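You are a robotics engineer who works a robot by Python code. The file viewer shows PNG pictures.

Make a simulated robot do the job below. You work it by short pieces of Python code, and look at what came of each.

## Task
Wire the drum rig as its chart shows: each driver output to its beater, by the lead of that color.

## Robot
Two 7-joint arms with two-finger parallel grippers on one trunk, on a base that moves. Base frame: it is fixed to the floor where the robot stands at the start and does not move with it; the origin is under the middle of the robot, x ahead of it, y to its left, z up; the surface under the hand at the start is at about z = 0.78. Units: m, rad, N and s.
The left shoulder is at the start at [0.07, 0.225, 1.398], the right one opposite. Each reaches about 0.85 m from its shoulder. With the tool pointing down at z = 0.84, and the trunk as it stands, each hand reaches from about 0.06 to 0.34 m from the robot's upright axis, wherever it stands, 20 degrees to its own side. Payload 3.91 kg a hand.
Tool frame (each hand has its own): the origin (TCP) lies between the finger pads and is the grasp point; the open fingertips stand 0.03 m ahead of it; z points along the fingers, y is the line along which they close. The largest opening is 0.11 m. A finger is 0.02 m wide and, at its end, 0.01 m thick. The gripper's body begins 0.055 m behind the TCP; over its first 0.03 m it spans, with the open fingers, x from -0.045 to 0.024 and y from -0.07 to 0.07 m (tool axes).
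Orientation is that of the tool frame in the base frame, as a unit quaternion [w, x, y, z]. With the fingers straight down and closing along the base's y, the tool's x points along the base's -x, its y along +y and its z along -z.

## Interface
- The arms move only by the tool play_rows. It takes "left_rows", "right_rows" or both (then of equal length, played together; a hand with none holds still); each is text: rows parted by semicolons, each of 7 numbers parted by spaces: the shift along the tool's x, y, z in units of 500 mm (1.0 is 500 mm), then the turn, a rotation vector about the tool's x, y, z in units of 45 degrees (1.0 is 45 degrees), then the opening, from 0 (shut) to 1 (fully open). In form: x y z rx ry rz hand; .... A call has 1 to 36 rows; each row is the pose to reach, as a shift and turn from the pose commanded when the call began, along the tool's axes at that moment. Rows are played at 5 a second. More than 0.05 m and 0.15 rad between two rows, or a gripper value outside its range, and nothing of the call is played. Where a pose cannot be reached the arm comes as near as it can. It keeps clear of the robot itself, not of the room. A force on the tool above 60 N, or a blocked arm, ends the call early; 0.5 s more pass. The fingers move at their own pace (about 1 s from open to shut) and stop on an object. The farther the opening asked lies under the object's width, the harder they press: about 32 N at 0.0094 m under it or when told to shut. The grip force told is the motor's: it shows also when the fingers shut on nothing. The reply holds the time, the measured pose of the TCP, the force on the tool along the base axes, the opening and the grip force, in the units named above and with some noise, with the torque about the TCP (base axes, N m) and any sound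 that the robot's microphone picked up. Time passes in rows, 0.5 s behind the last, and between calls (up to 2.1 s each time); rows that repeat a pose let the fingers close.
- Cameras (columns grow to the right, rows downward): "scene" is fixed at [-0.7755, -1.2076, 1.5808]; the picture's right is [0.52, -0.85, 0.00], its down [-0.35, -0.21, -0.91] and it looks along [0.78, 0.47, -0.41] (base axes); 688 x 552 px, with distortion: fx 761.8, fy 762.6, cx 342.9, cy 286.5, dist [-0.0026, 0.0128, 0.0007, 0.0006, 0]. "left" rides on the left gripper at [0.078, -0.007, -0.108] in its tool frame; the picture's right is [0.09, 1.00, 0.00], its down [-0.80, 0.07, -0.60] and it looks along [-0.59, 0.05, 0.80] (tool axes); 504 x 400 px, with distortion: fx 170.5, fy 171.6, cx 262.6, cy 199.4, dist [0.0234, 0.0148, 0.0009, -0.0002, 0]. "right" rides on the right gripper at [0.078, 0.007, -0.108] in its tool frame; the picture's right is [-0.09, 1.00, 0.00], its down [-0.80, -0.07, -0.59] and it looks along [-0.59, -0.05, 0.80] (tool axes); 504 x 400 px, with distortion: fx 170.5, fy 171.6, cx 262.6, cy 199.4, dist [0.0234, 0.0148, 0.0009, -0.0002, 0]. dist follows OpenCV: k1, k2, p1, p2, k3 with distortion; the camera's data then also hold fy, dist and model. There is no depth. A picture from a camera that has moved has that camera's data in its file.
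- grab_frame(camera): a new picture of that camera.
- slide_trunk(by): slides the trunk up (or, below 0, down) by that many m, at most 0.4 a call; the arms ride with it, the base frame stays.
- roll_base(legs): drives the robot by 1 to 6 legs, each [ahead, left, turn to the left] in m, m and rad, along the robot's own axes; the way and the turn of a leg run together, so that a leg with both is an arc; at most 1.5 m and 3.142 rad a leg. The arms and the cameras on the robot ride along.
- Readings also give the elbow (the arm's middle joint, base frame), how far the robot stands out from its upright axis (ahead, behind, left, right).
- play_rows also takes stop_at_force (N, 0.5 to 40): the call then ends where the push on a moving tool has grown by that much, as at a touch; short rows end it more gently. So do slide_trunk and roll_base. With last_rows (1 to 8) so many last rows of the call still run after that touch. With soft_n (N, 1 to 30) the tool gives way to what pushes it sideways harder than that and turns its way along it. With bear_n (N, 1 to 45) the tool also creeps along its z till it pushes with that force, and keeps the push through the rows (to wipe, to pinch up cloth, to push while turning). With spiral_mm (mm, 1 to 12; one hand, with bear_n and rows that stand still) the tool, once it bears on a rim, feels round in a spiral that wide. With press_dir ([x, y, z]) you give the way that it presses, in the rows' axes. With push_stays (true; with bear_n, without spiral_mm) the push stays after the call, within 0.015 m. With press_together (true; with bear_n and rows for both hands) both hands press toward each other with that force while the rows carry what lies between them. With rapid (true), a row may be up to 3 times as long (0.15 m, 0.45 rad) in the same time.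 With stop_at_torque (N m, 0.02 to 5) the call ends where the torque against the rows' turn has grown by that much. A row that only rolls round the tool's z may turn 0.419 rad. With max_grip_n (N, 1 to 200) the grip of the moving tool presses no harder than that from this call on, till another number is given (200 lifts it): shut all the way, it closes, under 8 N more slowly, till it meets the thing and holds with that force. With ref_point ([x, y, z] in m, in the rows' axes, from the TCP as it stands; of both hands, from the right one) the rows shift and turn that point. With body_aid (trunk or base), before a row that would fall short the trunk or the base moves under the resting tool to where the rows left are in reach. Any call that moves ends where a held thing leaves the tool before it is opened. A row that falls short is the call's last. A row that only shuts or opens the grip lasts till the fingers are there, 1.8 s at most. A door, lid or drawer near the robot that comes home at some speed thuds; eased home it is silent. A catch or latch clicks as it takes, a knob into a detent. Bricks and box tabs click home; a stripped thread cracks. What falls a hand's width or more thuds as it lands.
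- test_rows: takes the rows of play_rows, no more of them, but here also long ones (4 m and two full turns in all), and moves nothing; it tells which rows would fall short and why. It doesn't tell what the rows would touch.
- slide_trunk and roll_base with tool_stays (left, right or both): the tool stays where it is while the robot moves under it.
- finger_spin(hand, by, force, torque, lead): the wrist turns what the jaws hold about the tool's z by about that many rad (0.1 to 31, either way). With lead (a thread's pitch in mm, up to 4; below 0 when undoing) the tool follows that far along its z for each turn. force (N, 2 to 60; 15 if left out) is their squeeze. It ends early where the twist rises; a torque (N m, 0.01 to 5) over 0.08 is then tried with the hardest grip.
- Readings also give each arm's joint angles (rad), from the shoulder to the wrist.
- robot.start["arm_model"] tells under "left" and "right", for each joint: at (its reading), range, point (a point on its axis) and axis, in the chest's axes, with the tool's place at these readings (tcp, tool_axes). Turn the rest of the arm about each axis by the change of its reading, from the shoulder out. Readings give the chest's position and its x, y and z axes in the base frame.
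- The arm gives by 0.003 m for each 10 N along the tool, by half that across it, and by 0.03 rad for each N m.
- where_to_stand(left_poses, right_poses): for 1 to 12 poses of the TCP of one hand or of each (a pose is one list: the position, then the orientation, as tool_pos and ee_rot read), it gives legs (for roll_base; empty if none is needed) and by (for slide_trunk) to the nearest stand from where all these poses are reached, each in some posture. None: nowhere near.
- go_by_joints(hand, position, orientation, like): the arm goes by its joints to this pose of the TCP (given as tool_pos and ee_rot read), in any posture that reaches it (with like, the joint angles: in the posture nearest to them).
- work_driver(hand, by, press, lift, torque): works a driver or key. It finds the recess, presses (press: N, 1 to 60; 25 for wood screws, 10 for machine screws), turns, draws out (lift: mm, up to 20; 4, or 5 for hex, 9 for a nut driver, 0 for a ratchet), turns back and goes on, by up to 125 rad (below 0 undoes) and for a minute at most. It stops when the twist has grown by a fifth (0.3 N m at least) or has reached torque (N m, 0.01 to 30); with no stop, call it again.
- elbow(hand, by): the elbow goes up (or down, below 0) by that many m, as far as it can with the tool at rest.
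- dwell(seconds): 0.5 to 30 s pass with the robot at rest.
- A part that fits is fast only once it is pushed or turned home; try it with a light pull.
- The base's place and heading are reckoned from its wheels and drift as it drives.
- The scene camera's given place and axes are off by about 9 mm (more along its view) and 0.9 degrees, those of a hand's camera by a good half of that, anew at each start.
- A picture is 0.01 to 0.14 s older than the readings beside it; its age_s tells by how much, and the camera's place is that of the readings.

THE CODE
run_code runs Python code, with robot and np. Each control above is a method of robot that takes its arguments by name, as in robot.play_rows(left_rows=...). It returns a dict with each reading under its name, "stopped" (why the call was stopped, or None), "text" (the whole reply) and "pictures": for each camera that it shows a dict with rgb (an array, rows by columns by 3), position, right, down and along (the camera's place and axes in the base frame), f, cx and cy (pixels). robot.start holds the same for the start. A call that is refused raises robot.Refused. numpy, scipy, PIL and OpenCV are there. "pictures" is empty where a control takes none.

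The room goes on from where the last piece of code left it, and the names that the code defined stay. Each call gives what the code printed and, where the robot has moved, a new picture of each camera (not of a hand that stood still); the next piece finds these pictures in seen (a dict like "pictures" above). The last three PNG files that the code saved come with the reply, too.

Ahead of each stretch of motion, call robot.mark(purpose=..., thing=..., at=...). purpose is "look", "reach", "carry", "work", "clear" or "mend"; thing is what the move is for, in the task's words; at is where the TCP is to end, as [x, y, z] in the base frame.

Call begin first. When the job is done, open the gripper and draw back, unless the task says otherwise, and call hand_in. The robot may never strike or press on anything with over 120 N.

Request:
begin()

```text
The code runs in /workdir/runs/start0.
time_s: 0.0
left_tool_pos: [0.3735, -0.039, 1.0438]
left_ee_rot: [-0.001, 0.0, 1.0, 0.001]
left_wrist_force: [-0.7, 0.3, 0.1]
left_torque: [-0.01, 0.0, 0.01]
left_grip_width: 0.1101
left_grasp_force: 0.0
left_joint angles: [0.108, -0.089, -0.714, 1.857, 0.01, -1.995, 0.707]
left_elbow: [0.1169, 0.1832, 1.1068]
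right_tool_pos: [0.3521, -0.5188, 1.1697]
right_ee_rot: [-0.001, 0.0, 1.0, 0.001]
right_wrist_force: [0.0, 0.3, -0.3]
right_torque: [0.01, 0.01, -0.01]
right_grip_width: 0.1099
right_grasp_force: 0.0
right_joint angles: [-0.01, 2.215, -0.449, 1.899, -0.932, 0.469, 1.909]
right_elbow: [0.0909, -0.467, 1.5711]
trunk travel left (down, up): [-0.893, 0.047]
robot x, y, heading: [-0.0039, -0.0004, 0.004]
stands out: [0.426, 0.265, 0.283, 0.589]
chest position: [0.0049, -0.0046, 1.3982]
chest axes: [[1.0, 0.0, -0.0026], [0.0, 1.0, 0.0024], [0.0026, -0.0024, 1.0]]
at 0 s; pictures: scene, right, left
```

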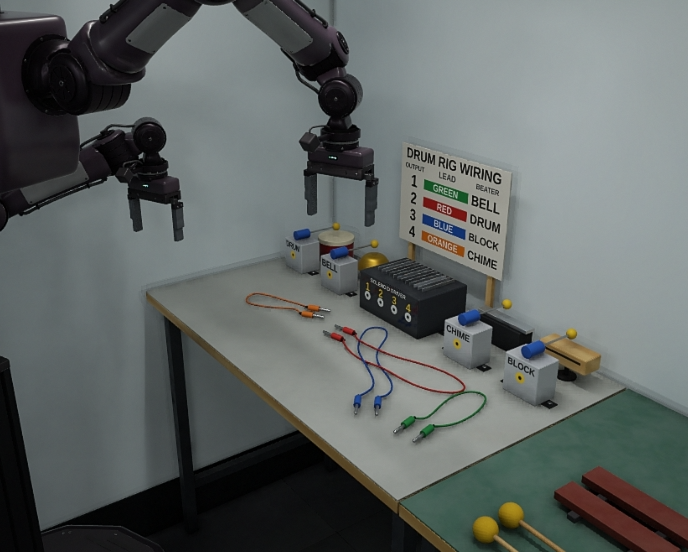

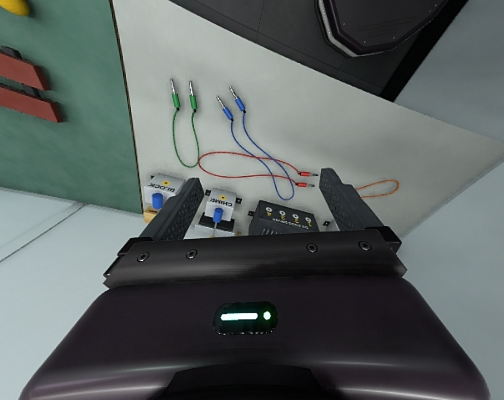

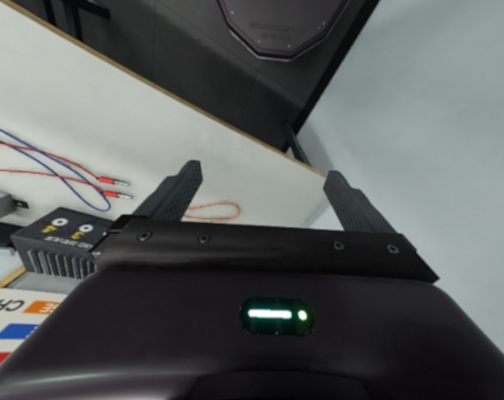

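```python
import numpy as np, cv2
from PIL import Image
S=robot.start
print(S.keys())
for k,v in S['pictures'].items():
    print(k,{a:(b if a!='rgb' else b.shape) for a,b in v.items()})
print(S['arm_model'])
def crop(p,box,s,name):
    im=Image.fromarray(np.asarray(p['rgb']).astype(np.uint8)).crop(box)
    im=im.resize((im.width*s,im.height*s),Image.LANCZOS); im.save(name)
crop(S['pictures']['scene'],(230,130,630,460),3,'a.png')
crop(S['pictures']['right'],(130,60,410,250),5,'b.png')
crop(S['pictures']['left'],(0,100,260,330),5,'c.png')
```

```text
dict_keys(['stopped', 'text', 'time_s', 'left_tool_pos', 'left_ee_rot', 'left_wrist_force', 'left_torque', 'left_grip_width', 'left_grasp_force', 'left_joint angles', 'left_elbow', 'right_tool_pos', 'right_ee_rot', 'right_wrist_force', 'right_torque', 'right_grip_width', 'right_grasp_force', 'right_joint angles', 'right_elbow', 'trunk travel left (down, up)', 'robot x, y, heading', 'stands out', 'chest position', 'chest axes', 'pictures', 'arm_model'])
scene {'position': array([-0.7755, -1.2076,  1.5808]), 'right': array([ 0.5197, -0.8544,  0.    ]), 'down': array([-0.3478, -0.2116, -0.9134]), 'along': array([ 0.7804,  0.4747, -0.4071]), 'f': 761.8, 'cx': 342.9, 'cy': 286.5, 'fy': 762.6, 'dist': array([-0.0026,  0.0128,  0.0007,  0.0006,  0.    ]), 'model': 'radial', 'age_s': 0.068, 'rgb': (552, 688, 3)}
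right {'position': array([ 0.2761, -0.5102,  1.2793]), 'right': array([0.0884, 0.9961, 0.0018]), 'down': array([ 0.8028, -0.0723,  0.5917]), 'along': array([ 0.5896, -0.0509, -0.8061]), 'f': 170.5, 'cx': 262.6, 'cy': 199.4, 'fy': 171.6, 'dist': array([ 0.0234,  0.0148,  0.0009, -0.0002,  0.    ]), 'model': 'radial', 'age_s': 0.046, 'rgb': (400, 504, 3)}
left {'position': array([ 0.2954, -0.0451,  1.151 ]), 'right': array([-8.720e-02,  9.962e-01, -2.000e-04]), 'down': array([0.8025, 0.0704, 0.5925]), 'along': array([ 0.5902,  0.0515, -0.8056]), 'f': 170.5, 'cx': 262.6, 'cy': 199.4, 'fy': 171.6, 'dist': array([ 0.0234,  0.0148,  0.0009, -0.0002,  0.    ]), 'model': 'radial', 'age_s': 0.025, 'rgb': (400, 504, 3)}
{'left': {'at': [0.10873, -0.08849, -0.71332, 1.85668, 0.011, -1.99456, 0.70773], 'range': [[-1.15192, 2.96706], [-0.40143, 2.56563], [-2.56563, 2.56563], [0.03491, 2.51327], [-1.46608, 1.46608], [-2.00713, 2.00713], [-3.00197, 3.00197]], 'point': [[0.0663, 0.1583, 0.0], [0.0663, 0.2283, -0.0002], [0.0763, 0.2201, -0.0892], [0.1145, 0.188, -0.2942], [0.3156, 0.0118, -0.1937], [0.3674, -0.0325, -0.1625], [0.3677, -0.0327, -0.2175]], 'axis': [[0.0, -1.0, 0.0024], [0.9938, 0.0003, 0.1112], [-0.1107, 0.0907, 0.9897], [-0.6577, -0.7533, -0.0045], [-0.3164, 0.2707, 0.9092], [-0.6501, -0.7598, 0.0001], [-0.0043, 0.0037, 1.0]], 'slides': [False, False, False, False, False, False, False], 'tcp': [0.3683, -0.0332, -0.3525], 'tool_axes': [[-1.0, 0.0, -0.0043], [0.0, 1.0, -0.0037], [0.0043, -0.0037, -1.0]]}, 'right': {'at': [-0.01065, 2.21447, -0.44907, 1.89857, -0.93183, 0.4688, 1.90869], 'range': [[-1.15192, 2.96706], [-0.40143, 2.56563], [-2.56563, 2.56563], [0.03491, 2.51327], [-1.46608, 1.46608], [-2.00713, 2.00713], [-3.00197, 3.00197]], 'point': [[0.0663, -0.1517, 0.0007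], [0.0663, -0.2217, 0.0009], [0.0668, -0.2936, 0.0551], [0.0857, -0.4665, 0.1744], [0.3335, -0.4805, 0.0328], [0.345, -0.5127, -0.0339], [0.3452, -0.5129, -0.0889]], 'axis': [[0.0, -1.0, 0.0024], [-1.0, 0.0, 0.008], [0.0048, -0.7985, 0.602], [0.4399, 0.5423, 0.7158], [0.2937, -0.8401, 0.456], [0.9436, 0.3312, 0.0023], [0.0038, -0.0037, -1.0]], 'slides': [False, False, False, False, False, False, False], 'tcp': [0.3457, -0.5134, -0.2239], 'tool_axes': [[-1.0, 0.0003, -0.0038], [0.0003, 1.0, -0.0037], [0.0038, -0.0037, -1.0]]}}
at 0 s; pictures: a.png, b.png, c.png
```

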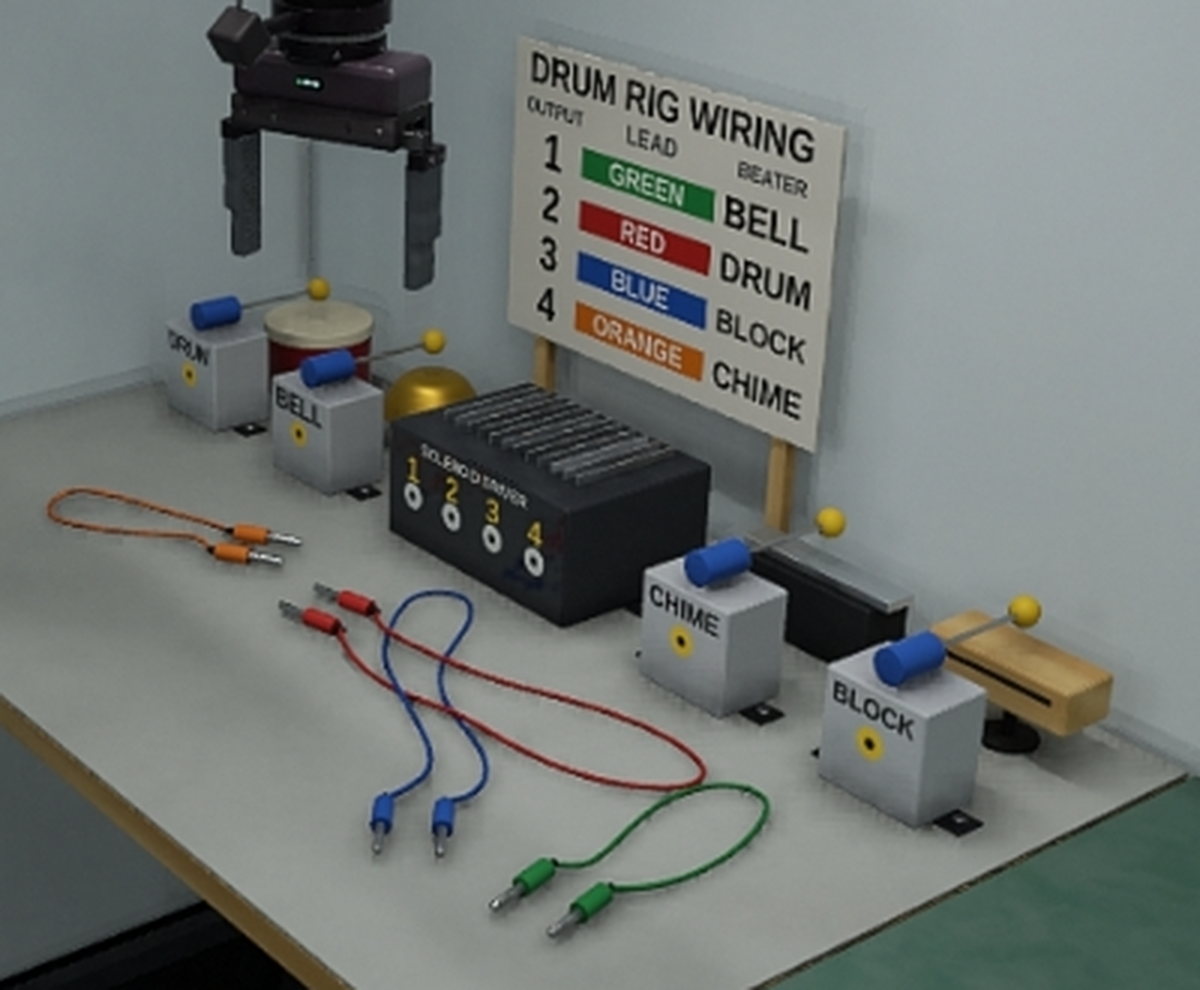

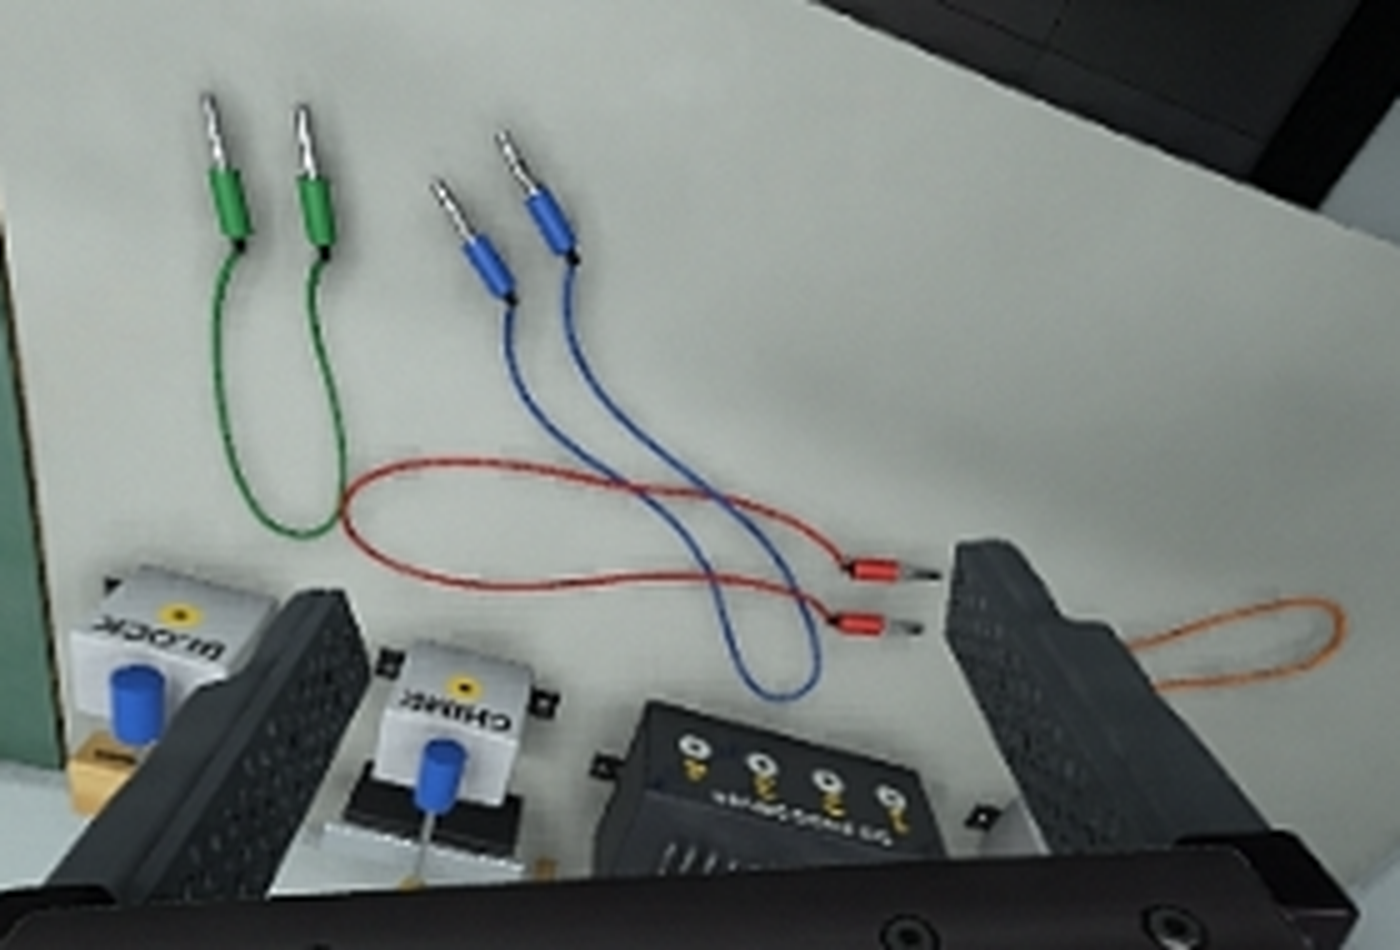

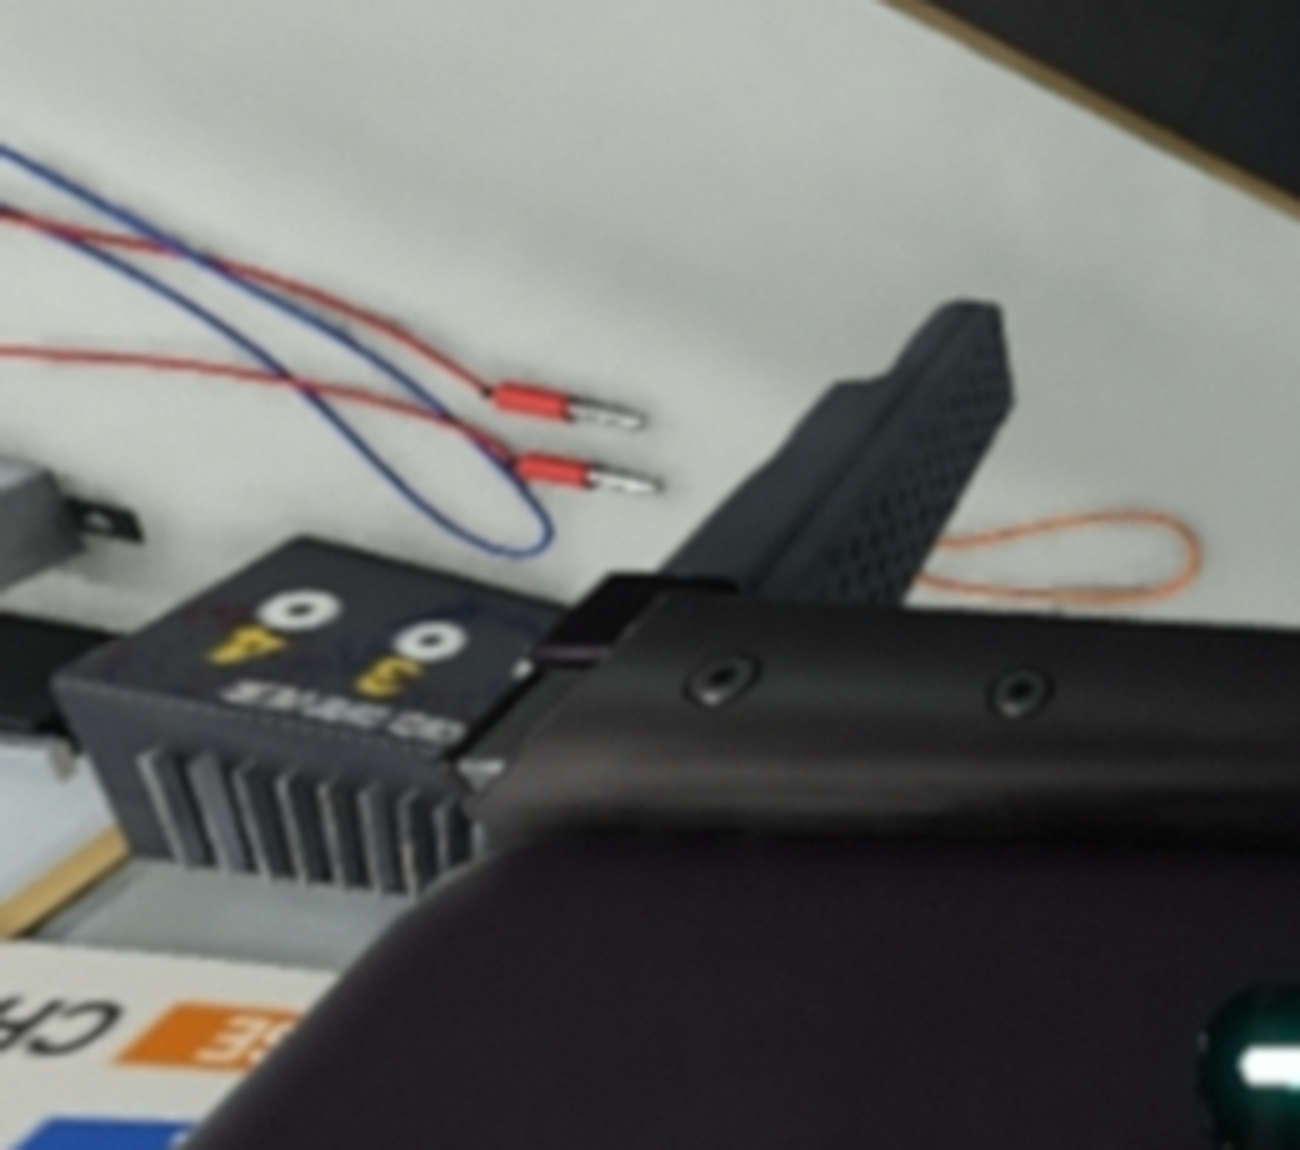

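```python
from scipy.spatial.transform import Rotation as Rot
from scipy.optimize import least_squares
np.set_printoptions(precision=4,suppress=True,linewidth=160)
def Kof(p): return np.array([[p['f'],0,p['cx']],[0,p['fy'],p['cy']],[0,0,1.]])
def Rof(p): return np.array([p['right'],p['down'],p['along']]).T
def ray(p,uv):
    x=cv2.undistortPointsIter(np.array(uv,float).reshape(1,1,2),Kof(p),np.array(p['dist'],float),None,None,(3,50,1e-9))[0,0]
    d=Rof(p)@np.array([x[0],x[1],1.]); return np.array(p['position'],float),d/np.linalg.norm(d)
def proj(p,X):
    X=np.atleast_2d(X); Xc=(X-p['position'])@Rof(p)
    return cv2.projectPoints(Xc,np.zeros(3),np.zeros(3),Kof(p),np.array(p['dist'],float))[0].reshape(-1,2).squeeze()
def onz(p,uv,z):
    o,d=ray(p,uv); return o+d*(z-o[2])/d[2]
def tri(obs):
    A=np.zeros((3,3));b=np.zeros(3)
    for p,uv in obs:
        o,d=ray(p,uv);M=np.eye(3)-np.outer(d,d);A+=M;b+=M@o
    X=np.linalg.solve(A,b)
    return X,[np.round(proj(p,X)-uv,1) for p,uv in obs]
def uc(xy,o,s): return np.array([o[0]+(xy[0]+.5)/s-.5,o[1]+(xy[1]+.5)/s-.5])
P0=S['pictures']
sc=dict(s1=(413,496),s2=(451,517),s3=(491,539),s4=(534,562),DRUM=(190,375),BELL=(299,434),CHIME=(681,641),BLOCK=(869,743),
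  g1tip=(492,908),g1back=(553,863),g2tip=(549,936),g2back=(611,888),b1tip=(377,853),b1back=(386,795),b2tip=(440,856),b2back=(447,799),
  r1tip=(280,604),r1back=(341,628),r2tip=(315,587),r2back=(377,609),o1tip=(283,562),o1back=(213,551),o2tip=(301,541),o2back=(230,532))
rc=dict(s4=(695,747),s3=(762,764),s2=(827,780),s1=(891,797),CHIME=(464,688),BLOCK=(180,615),g2tip=(207,94),g2back=(238,241),g1tip=(301,104),g1back=(323,250),
  b2tip=(434,180),b2back=(508,296),b1tip=(502,131),b1back=(571,255),r1tip=(940,574),r1back=(850,569),r2tip=(922,629),r2back=(836,622))
lc=dict(s4=(300,610),s3=(430,639),r1tip=(647,421),r1back=(494,394),r2tip=(662,487),r2back=(516,466))
OB={}
for k in sc:
    obs=[(P0['scene'],uc(sc[k],(230,130),3))]
    if k in rc: obs.append((P0['right'],uc(rc[k],(130,60),5)))
    if k in lc: obs.append((P0['left'],uc(lc[k],(0,100),5)))
    OB[k]=obs
    if len(obs)>1: print(k,*tri(obs))
    else: print(k,'z=.785',onz(*obs[0],0.785),'z=.82',onz(*obs[0],0.82))
```

```text
s1 [ 0.7319 -0.3706  0.7934] [array([ 3. , -1.3]), array([ 1.5, -1.6])]
s2 [ 0.7062 -0.4206  0.7973] [array([ 3.1, -1.6]), array([ 1.4, -1.7])]
s3 [ 0.6678 -0.4755  0.815 ] [array([ 2.7, -4.7]), array([-0.1, -2.4]), array([ 2.6, -1.4])]
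s4 [ 0.6491 -0.5221  0.815 ] [array([ 2.6, -4.8]), array([-0.2, -2.2]), array([ 3.3, -1.7])]
DRUM z=.785 [ 0.8656 -0.0439  0.785 ] z=.82 [ 0.7934 -0.0951  0.82  ]
BELL z=.785 [ 0.7992 -0.2075  0.785 ] z=.82 [ 0.7299 -0.2515  0.82  ]
CHIME [ 0.5925 -0.6691  0.8068] [array([ 2.9, -2.3]), array([ 1.3, -2. ])]
BLOCK [ 0.5209 -0.8325  0.8093] [array([ 2.6, -2.3]), array([ 1.3, -1.8])]
g1tip [ 0.2758 -0.683   0.7675] [array([ 2.6, -0.8]), array([ 1.3, -1.7])]
g1back [ 0.3369 -0.6935  0.7691] [array([ 2.3, -0.9]), array([ 1.1, -1.4])]
g2tip [ 0.2688 -0.7258  0.7675] [array([ 2.9, -1. ]), array([ 1.4, -1.9])]
g2back [ 0.3299 -0.7363  0.7697] [array([ 2. , -0.9]), array([ 0.9, -1.2])]
b1tip [ 0.2943 -0.5895  0.7638] [array([ 2.1, -0.4]), array([ 1.1, -1.3])]
b1back [ 0.3504 -0.5633  0.7685] [array([ 2. , -0.4]), array([ 1.1, -1.2])]
b2tip [ 0.3109 -0.6273  0.7658] [array([ 2.6, -0.7]), array([ 1.3, -1.6])]
b2back [ 0.3668 -0.6006  0.7692] [array([ 2.1, -0.6]), array([ 1.1, -1.2])]
r1tip [ 0.5503 -0.3541  0.7746] [array([ 2.6, -3.7]), array([-0.5, -2.5]), array([ 2.7, -0.3])]
r1back [ 0.5396 -0.4149  0.7768] [array([ 2.3, -4.3]), array([-0.9, -2.7]), array([ 3.7, -0.3])]
r2tip [ 0.5912 -0.3615  0.7744] [array([ 2.9, -3.9]), array([-0.3, -2.6]), array([ 2.5, -0.6])]
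r2back [ 0.5797 -0.4227  0.7776] [array([ 2.2, -4.4]), array([-0.9, -2.2]), array([ 3.3, -1. ])]
o1tip z=.785 [ 0.5763 -0.3332  0.785 ] z=.82 [ 0.5169 -0.3717  0.82  ]
o1back z=.785 [ 0.564  -0.2752  0.785 ] z=.82 [ 0.5051 -0.3162  0.82  ]
o2tip z=.785 [ 0.6157 -0.3251  0.785 ] z=.82 [ 0.5545 -0.3639  0.82  ]
o2back z=.785 [ 0.6    -0.2673  0.785 ] z=.82 [ 0.5395 -0.3087  0.82  ]
at 0 s; pictures: none, as the robot has not moved
```

```python
def avg(cam,n=8):
    ps=[robot.grab_frame(camera=cam) for i in range(n)]
    ps=[p['pictures'][cam] if 'pictures' in p else p for p in ps]
    q=dict(ps[-1]); q['rgb']=np.mean([np.asarray(p['rgb'],float) for p in ps],0)
    q['position']=np.mean([p['position'] for p in ps],0)
    for a in('right','down','along'): q[a]=np.mean([p[a] for p in ps],0)
    return q
r=robot.grab_frame(camera='scene'); print(r.keys()); print(r.get('text'))
A0={c:avg(c) for c in('scene','right','left')}
def crop(p,box,s,name,gam=1.0):
    a=np.clip(np.asarray(p['rgb'],float),0,255); a=255*(a/255)**gam
    im=Image.fromarray(a.round().astype(np.uint8)).crop(box)
    im=im.resize((im.width*s,im.height*s),Image.BICUBIC); im.save(name)
crop(A0['scene'],(310,310,500,450),7,'a.png')
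crop(A0['scene'],(0,0,688,552),2,'b.png',0.6)
crop(A0['right'],(190,130,330,230),10,'c.png')
```

```text
dict_keys(['stopped', 'text', 'taken', 'pictures'])
taken
at 0 s; pictures: a.png, b.png, c.png
```

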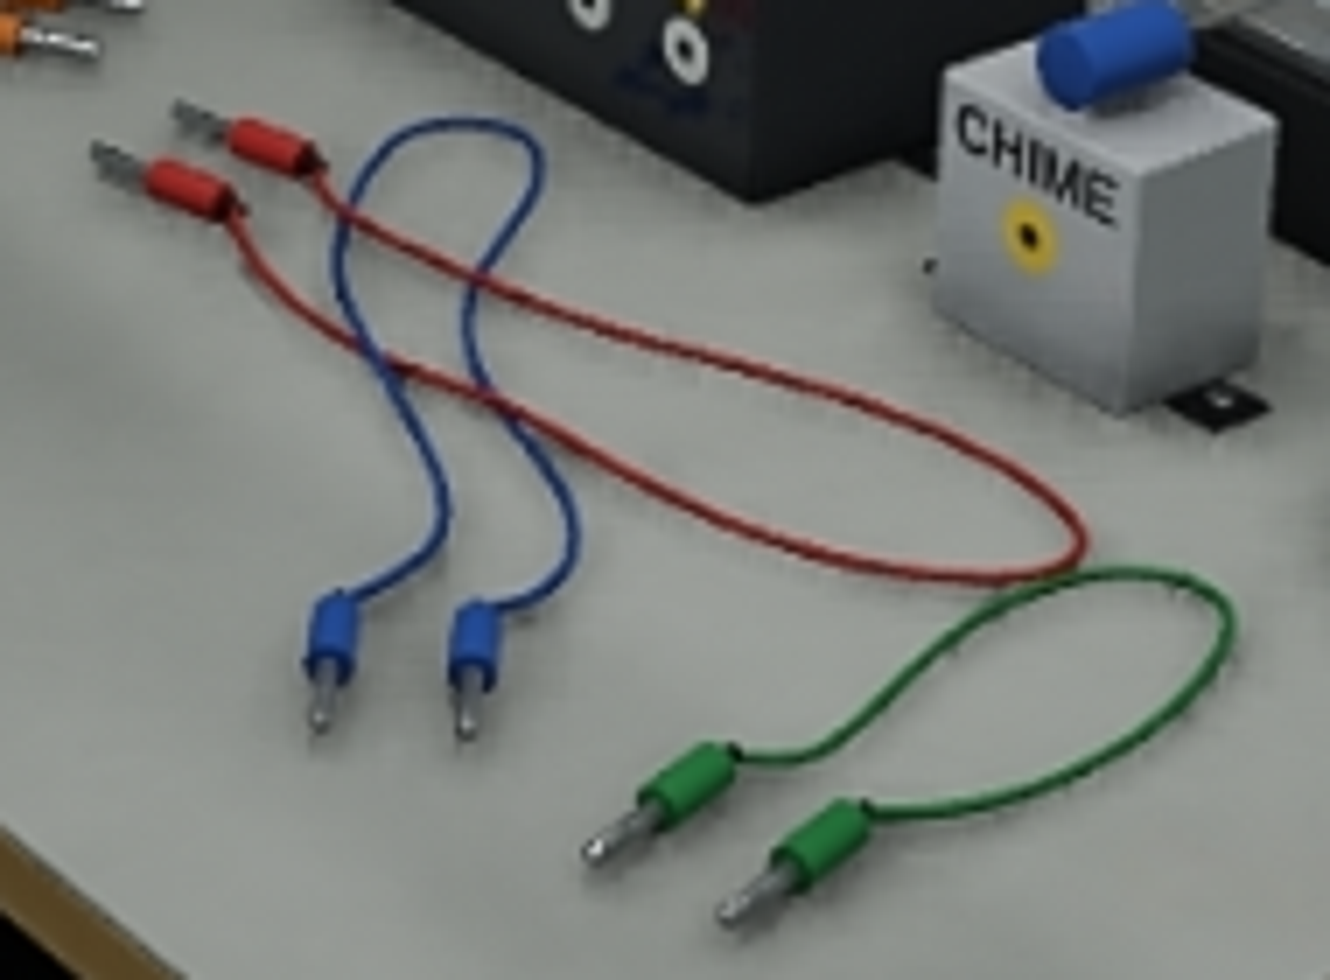

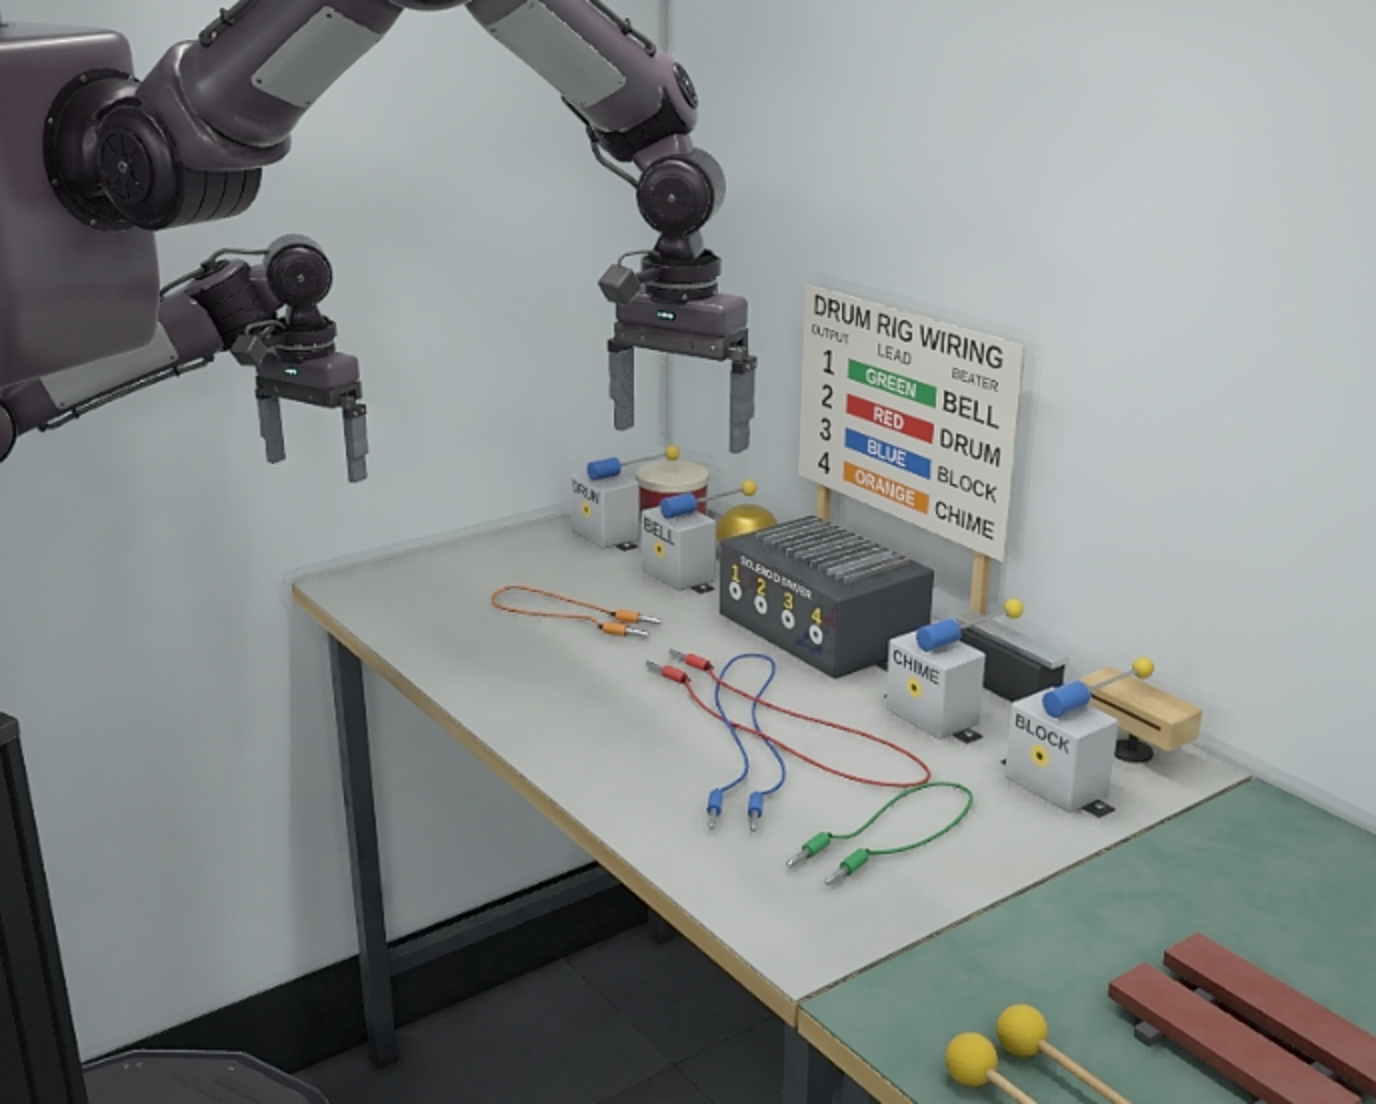

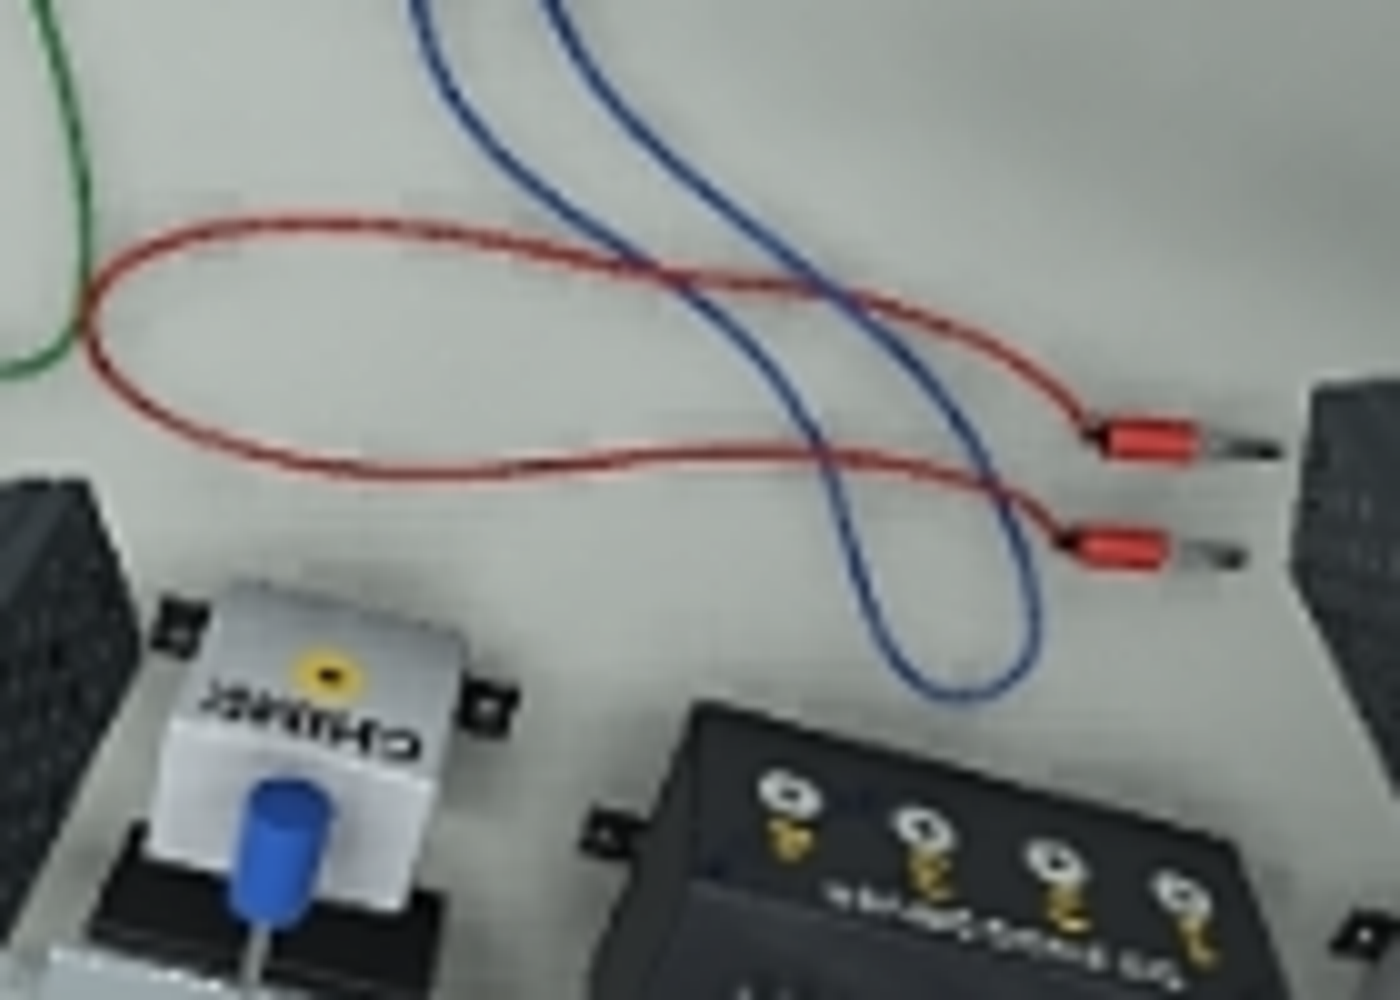

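```python
def q2R(q): return Rot.from_quat([q[1],q[2],q[3],q[0]]).as_matrix()
def R2q(R):
    q=Rot.from_matrix(R).as_quat(); return np.array([q[3],q[0],q[1],q[2]])
def pose(r,h): return np.array(r[h+'_tool_pos'],float),q2R(r[h+'_ee_rot'])
def draw(p,box,s,pts,name=None,gam=1.0,col=(255,0,255)):
    a=np.clip(np.asarray(p['rgb'],float),0,255); a=255*(a/255)**gam
    im=Image.fromarray(a.round().astype(np.uint8)).crop(box)
    im=np.array(im.resize((im.width*s,im.height*s),Image.BICUBIC))
    for u in np.atleast_2d(pts) if len(pts) else []:
        x=(u[0]-box[0]+.5)*s-.5;y=(u[1]-box[1]+.5)*s-.5
        cv2.circle(im,(int(round(x)),int(round(y))),2,col,-1)
    if name: Image.fromarray(im).save(name)
    return im
def fcorners(w): return np.array([[x,sy*(w/2+t),0.03] for sy in(-1,1) for t in(0,0.01) for x in(-.01,.01)])
ims=[]
for h,box in(('right',(295,160,385,235)),('left',(115,175,205,250))):
    p,R=pose(S,h); X=p+fcorners(.11)@R.T
    ims.append(draw(A0['scene'],box,8,proj(A0['scene'],X),gam=.6))
Image.fromarray(np.hstack(ims)).save('a.png')
for h,n in(('right','b.png'),('left','c.png')):
    p,R=pose(S,h); X=p+fcorners(.11)@R.T
    print(h,proj(A0[h],X))
    print((A0[h]['position']-p)@R, R.T@Rof(A0[h]))
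    draw(A0[h],(140,150,380,250),6,proj(A0[h],X),n,gam=.6)
```

```text
right [[205.1508 190.0224]
 [198.729  171.4446]
 [195.0539 190.7808]
 [187.8492 172.2967]
 [319.625  181.3147]
 [322.1874 161.3201]
 [330.5247 180.4749]
 [333.995  160.3074]]
[ 0.0762  0.0088 -0.1094] [[-0.0884 -0.8016 -0.5912]
 [ 0.9961 -0.0711 -0.0525]
 [ 0.     -0.5934  0.8048]]
left [[202.4274 184.197 ]
 [199.5672 164.3383]
 [191.4591 183.3622]
 [187.678  163.3321]
 [317.5947 192.8918]
 [323.8271 174.4391]
 [327.7522 193.653 ]
 [334.775  175.2941]]
[ 0.0783 -0.0059 -0.1071] [[ 0.0872 -0.8013 -0.5918]
 [ 0.9962  0.0716  0.0499]
 [ 0.0024 -0.594   0.8045]]
at 0 s; pictures: a.png, b.png, c.png
```

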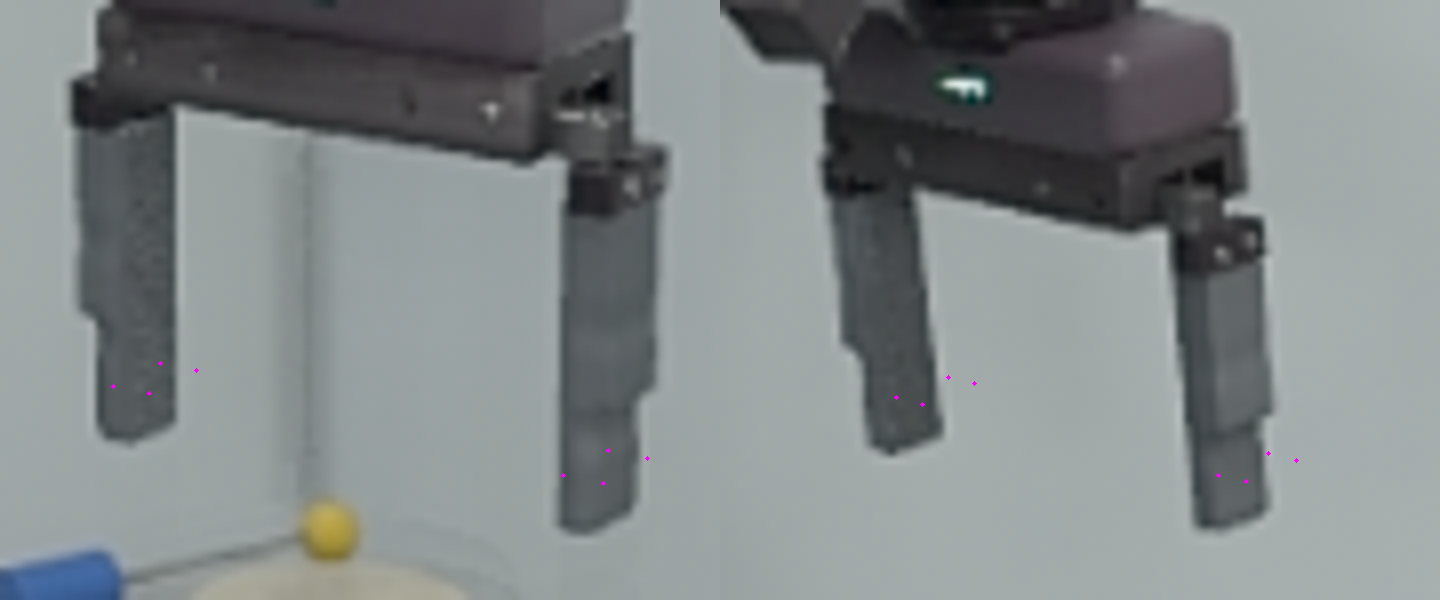

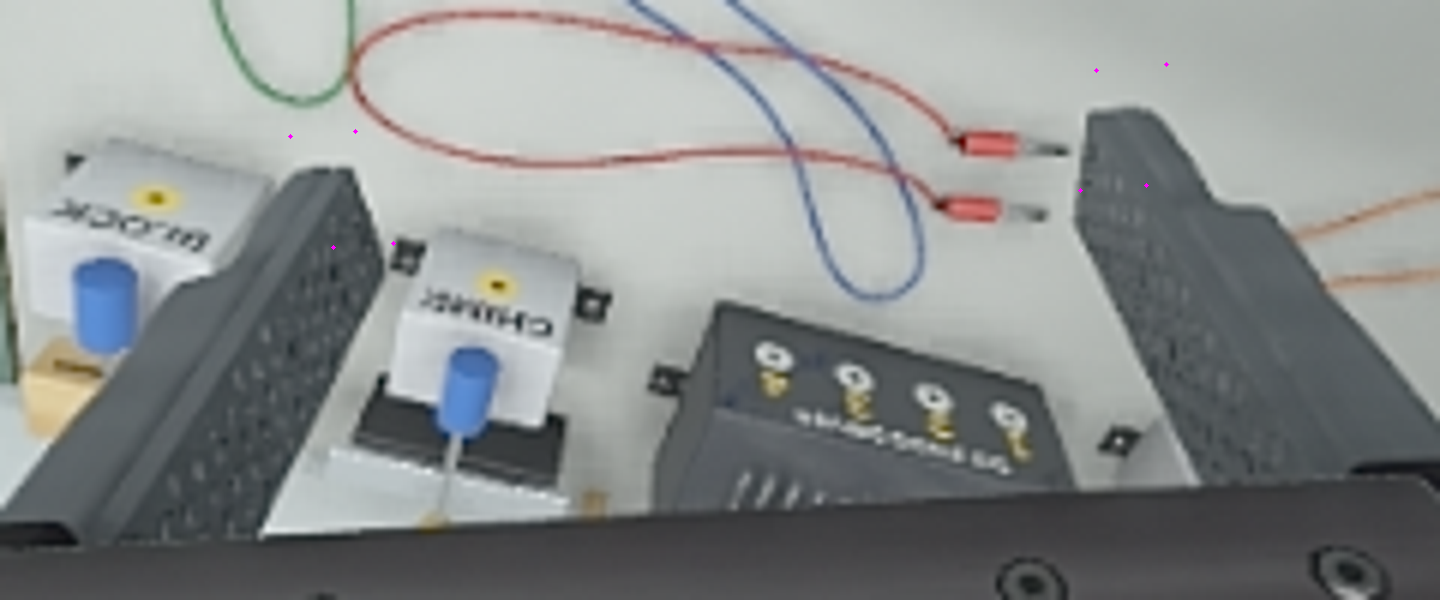

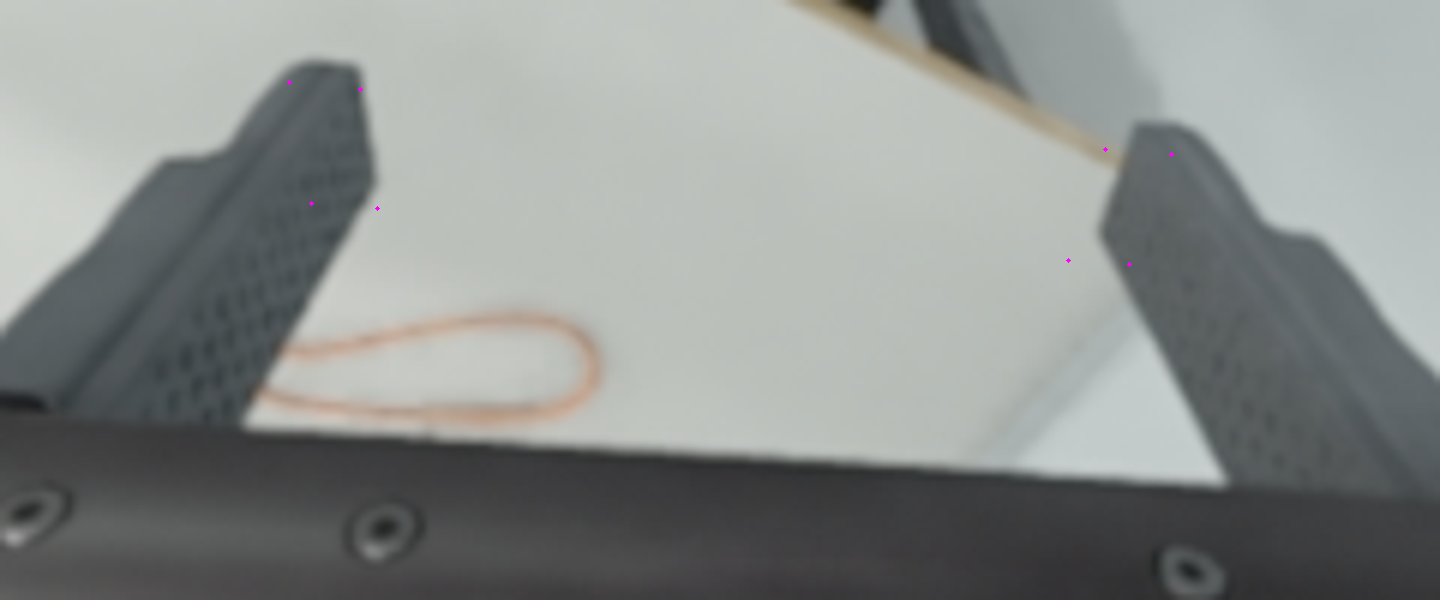

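```python
for i in range(3):
    p=robot.grab_frame(camera='right')['pictures']['right']; print(p['position'],p['along'],np.asarray(p['rgb']).mean())
def corr(p,d):
    q=dict(p); R=Rof(p); 
    U,_,Vt=np.linalg.svd(R); R=U@Vt
    R2=R@Rot.from_rotvec(d[3:]).as_matrix()
    q['position']=p['position']+R@d[:3]; q['right'],q['down'],q['along']=R2.T
    return q
# nominal hand-eye
HE={}
for h,sg in(('left',-1),('right',1)):
    p,R=pose(S,h); M=R.T@Rof(A0[h]); HE[h]=(np.array([.078,sg*.007,-.108]),M)
Mr=(HE['right'][1]+np.diag([1,-1,1])@HE['left'][1]@np.diag([-1,1,1]))/2
U,_,Vt=np.linalg.svd(Mr);Mr=U@Vt
HE['right']=(HE['right'][0],Mr);HE['left']=(HE['left'][0],np.diag([1,-1,1])@Mr@np.diag([-1,1,1]))
print(Mr)
def toolcam(h):
    q=dict(A0[h]); q['position']=HE[h][0]; q['right'],q['down'],q['along']=HE[h][1].T; return q
FO={'right':[((1,-1),(352,168)),((-1,-1),(385,268)),((1,1),(1088,110)),((-1,1),(1075,215))],
    'left':[((1,-1),(360,65)),((-1,-1),(378,182)),((1,1),(1135,122)),((-1,1),(1098,235))]}
SF=[('right',(0,.06,.03),uc((137,426),(295,160),8)),('right',(0,-.06,.03),uc((596,517),(295,160),8)),
    ('left',(0,.06,.03),uc((905-720,438),(115,175),8)),('left',(0,-.06,.03),uc((1231-720,519),(115,175),8))]
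names=list(OB)
cam_of=lambda p:[c for c in P0 if P0[c] is p][0]
TC=dict(FL=uc((294,584),(0,0),2),FR=uc((797,1002),(0,0),2),BR=uc((1251,776),(0,0),2))
def unpack(x): return dict(scene=x[:6],right=x[6:12],left=x[12:18]),x[18],x[19],x[20],x[21],dict(zip(names,x[22:].reshape(-1,3)))
def res(x):
    D,hw,zp,zs,zb,X=unpack(x); r=[]
    r+=list(D['scene']/np.array([.005,.005,.008,.009,.009,.009]))
    for h in('left','right'):
        r+=list(D[h]/np.array([.003,.003,.004,.005,.005,.005]))
        c=corr(toolcam(h),D[h])
        for (sx,sy),uv in FO[h]: r+=list((proj(c,[sx*hw,sy*.055,.03])-uc(uv,(140,150),6))/.7)
    C={c:corr(P0[c],D[c]) for c in D}
    for h,t,uv in SF:
        p,R=pose(S,h); r+=list((proj(C['scene'],p+R@t)-uv)/.8)
    for k in names:
        for p,uv in OB[k]: r+=list((proj(C[cam_of(p)],X[k])-uv)/(.3 if len(k)==2 or k.isupper() else .7))
        r.append((X[k][2]-(zs if len(k)==2 else zb if k.isupper() else zp))/.001)
    return np.array(r)
x0=np.r_[np.zeros(18),.009,.78,.82,.82,np.concatenate([onz(*OB[k][0],.8) for k in names])]
sol=least_squares(res,x0,x_scale=.01); D,hw,zp,zs,zb,X0=unpack(sol.x)
print(sol.cost,D,hw,zp,zs,zb)
for k in names: print(k,X0[k])
Cs=corr(P0['scene'],D['scene'])
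for k in TC: print(k,onz(Cs,TC[k],zp-.007))
```

```text
[ 0.2761 -0.5102  1.2793] [ 0.5896 -0.0509 -0.8061] 92.57565641534391
[ 0.2761 -0.5102  1.2793] [ 0.5896 -0.0509 -0.8061] 91.05885582010582
[ 0.2761 -0.5102  1.2793] [ 0.5896 -0.0509 -0.8061] 92.35839781746031
[[-0.0878 -0.8015 -0.5915]
 [ 0.9961 -0.0713 -0.0512]
 [-0.0012 -0.5937  0.8047]]
15.551819055497734 {'scene': array([-0.0038, -0.0003,  0.0077,  0.0084,  0.0051,  0.0009]), 'right': array([ 0.0029, -0.002 , -0.0001,  0.0041, -0.0015, -0.0039]), 'left': array([-0.0017,  0.0021,  0.0067, -0.0013,  0.0014,  0.0035])} 0.009227565785231625 0.7822209085394075 0.8189692559720096 0.8197166109831836
s1 [ 0.7083 -0.3811  0.8189]
s2 [ 0.688  -0.4273  0.8191]
s3 [ 0.6687 -0.4732  0.819 ]
s4 [ 0.6503 -0.5196  0.8188]
DRUM [ 0.8371 -0.0738  0.8197]
BELL [ 0.7696 -0.234   0.8197]
CHIME [ 0.5867 -0.6676  0.8197]
BLOCK [ 0.5182 -0.829   0.8197]
g1tip [ 0.2751 -0.6804  0.782 ]
g1back [ 0.3356 -0.691   0.7825]
g2tip [ 0.2682 -0.7224  0.7817]
g2back [ 0.3289 -0.7334  0.7825]
b1tip [ 0.2922 -0.5892  0.7817]
b1back [ 0.3484 -0.5632  0.783 ]
b2tip [ 0.3089 -0.6259  0.7819]
b2back [ 0.3649 -0.5997  0.7829]
r1tip [ 0.5504 -0.3524  0.7819]
r1back [ 0.5403 -0.4132  0.7823]
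r2tip [ 0.5906 -0.3597  0.7818]
r2back [ 0.5807 -0.4212  0.7825]
o1tip [ 0.6141 -0.3157  0.7822]
o1back [ 0.6021 -0.2565  0.7822]
o2tip [ 0.6548 -0.3073  0.7822]
o2back [ 0.6393 -0.2483  0.7822]
FL [0.5151 0.1663 0.7752]
FR [ 0.1176 -0.7707  0.7752]
BR [ 0.6649 -1.0043  0.7752]
at 0 s; pictures: none, as the robot has not moved
```

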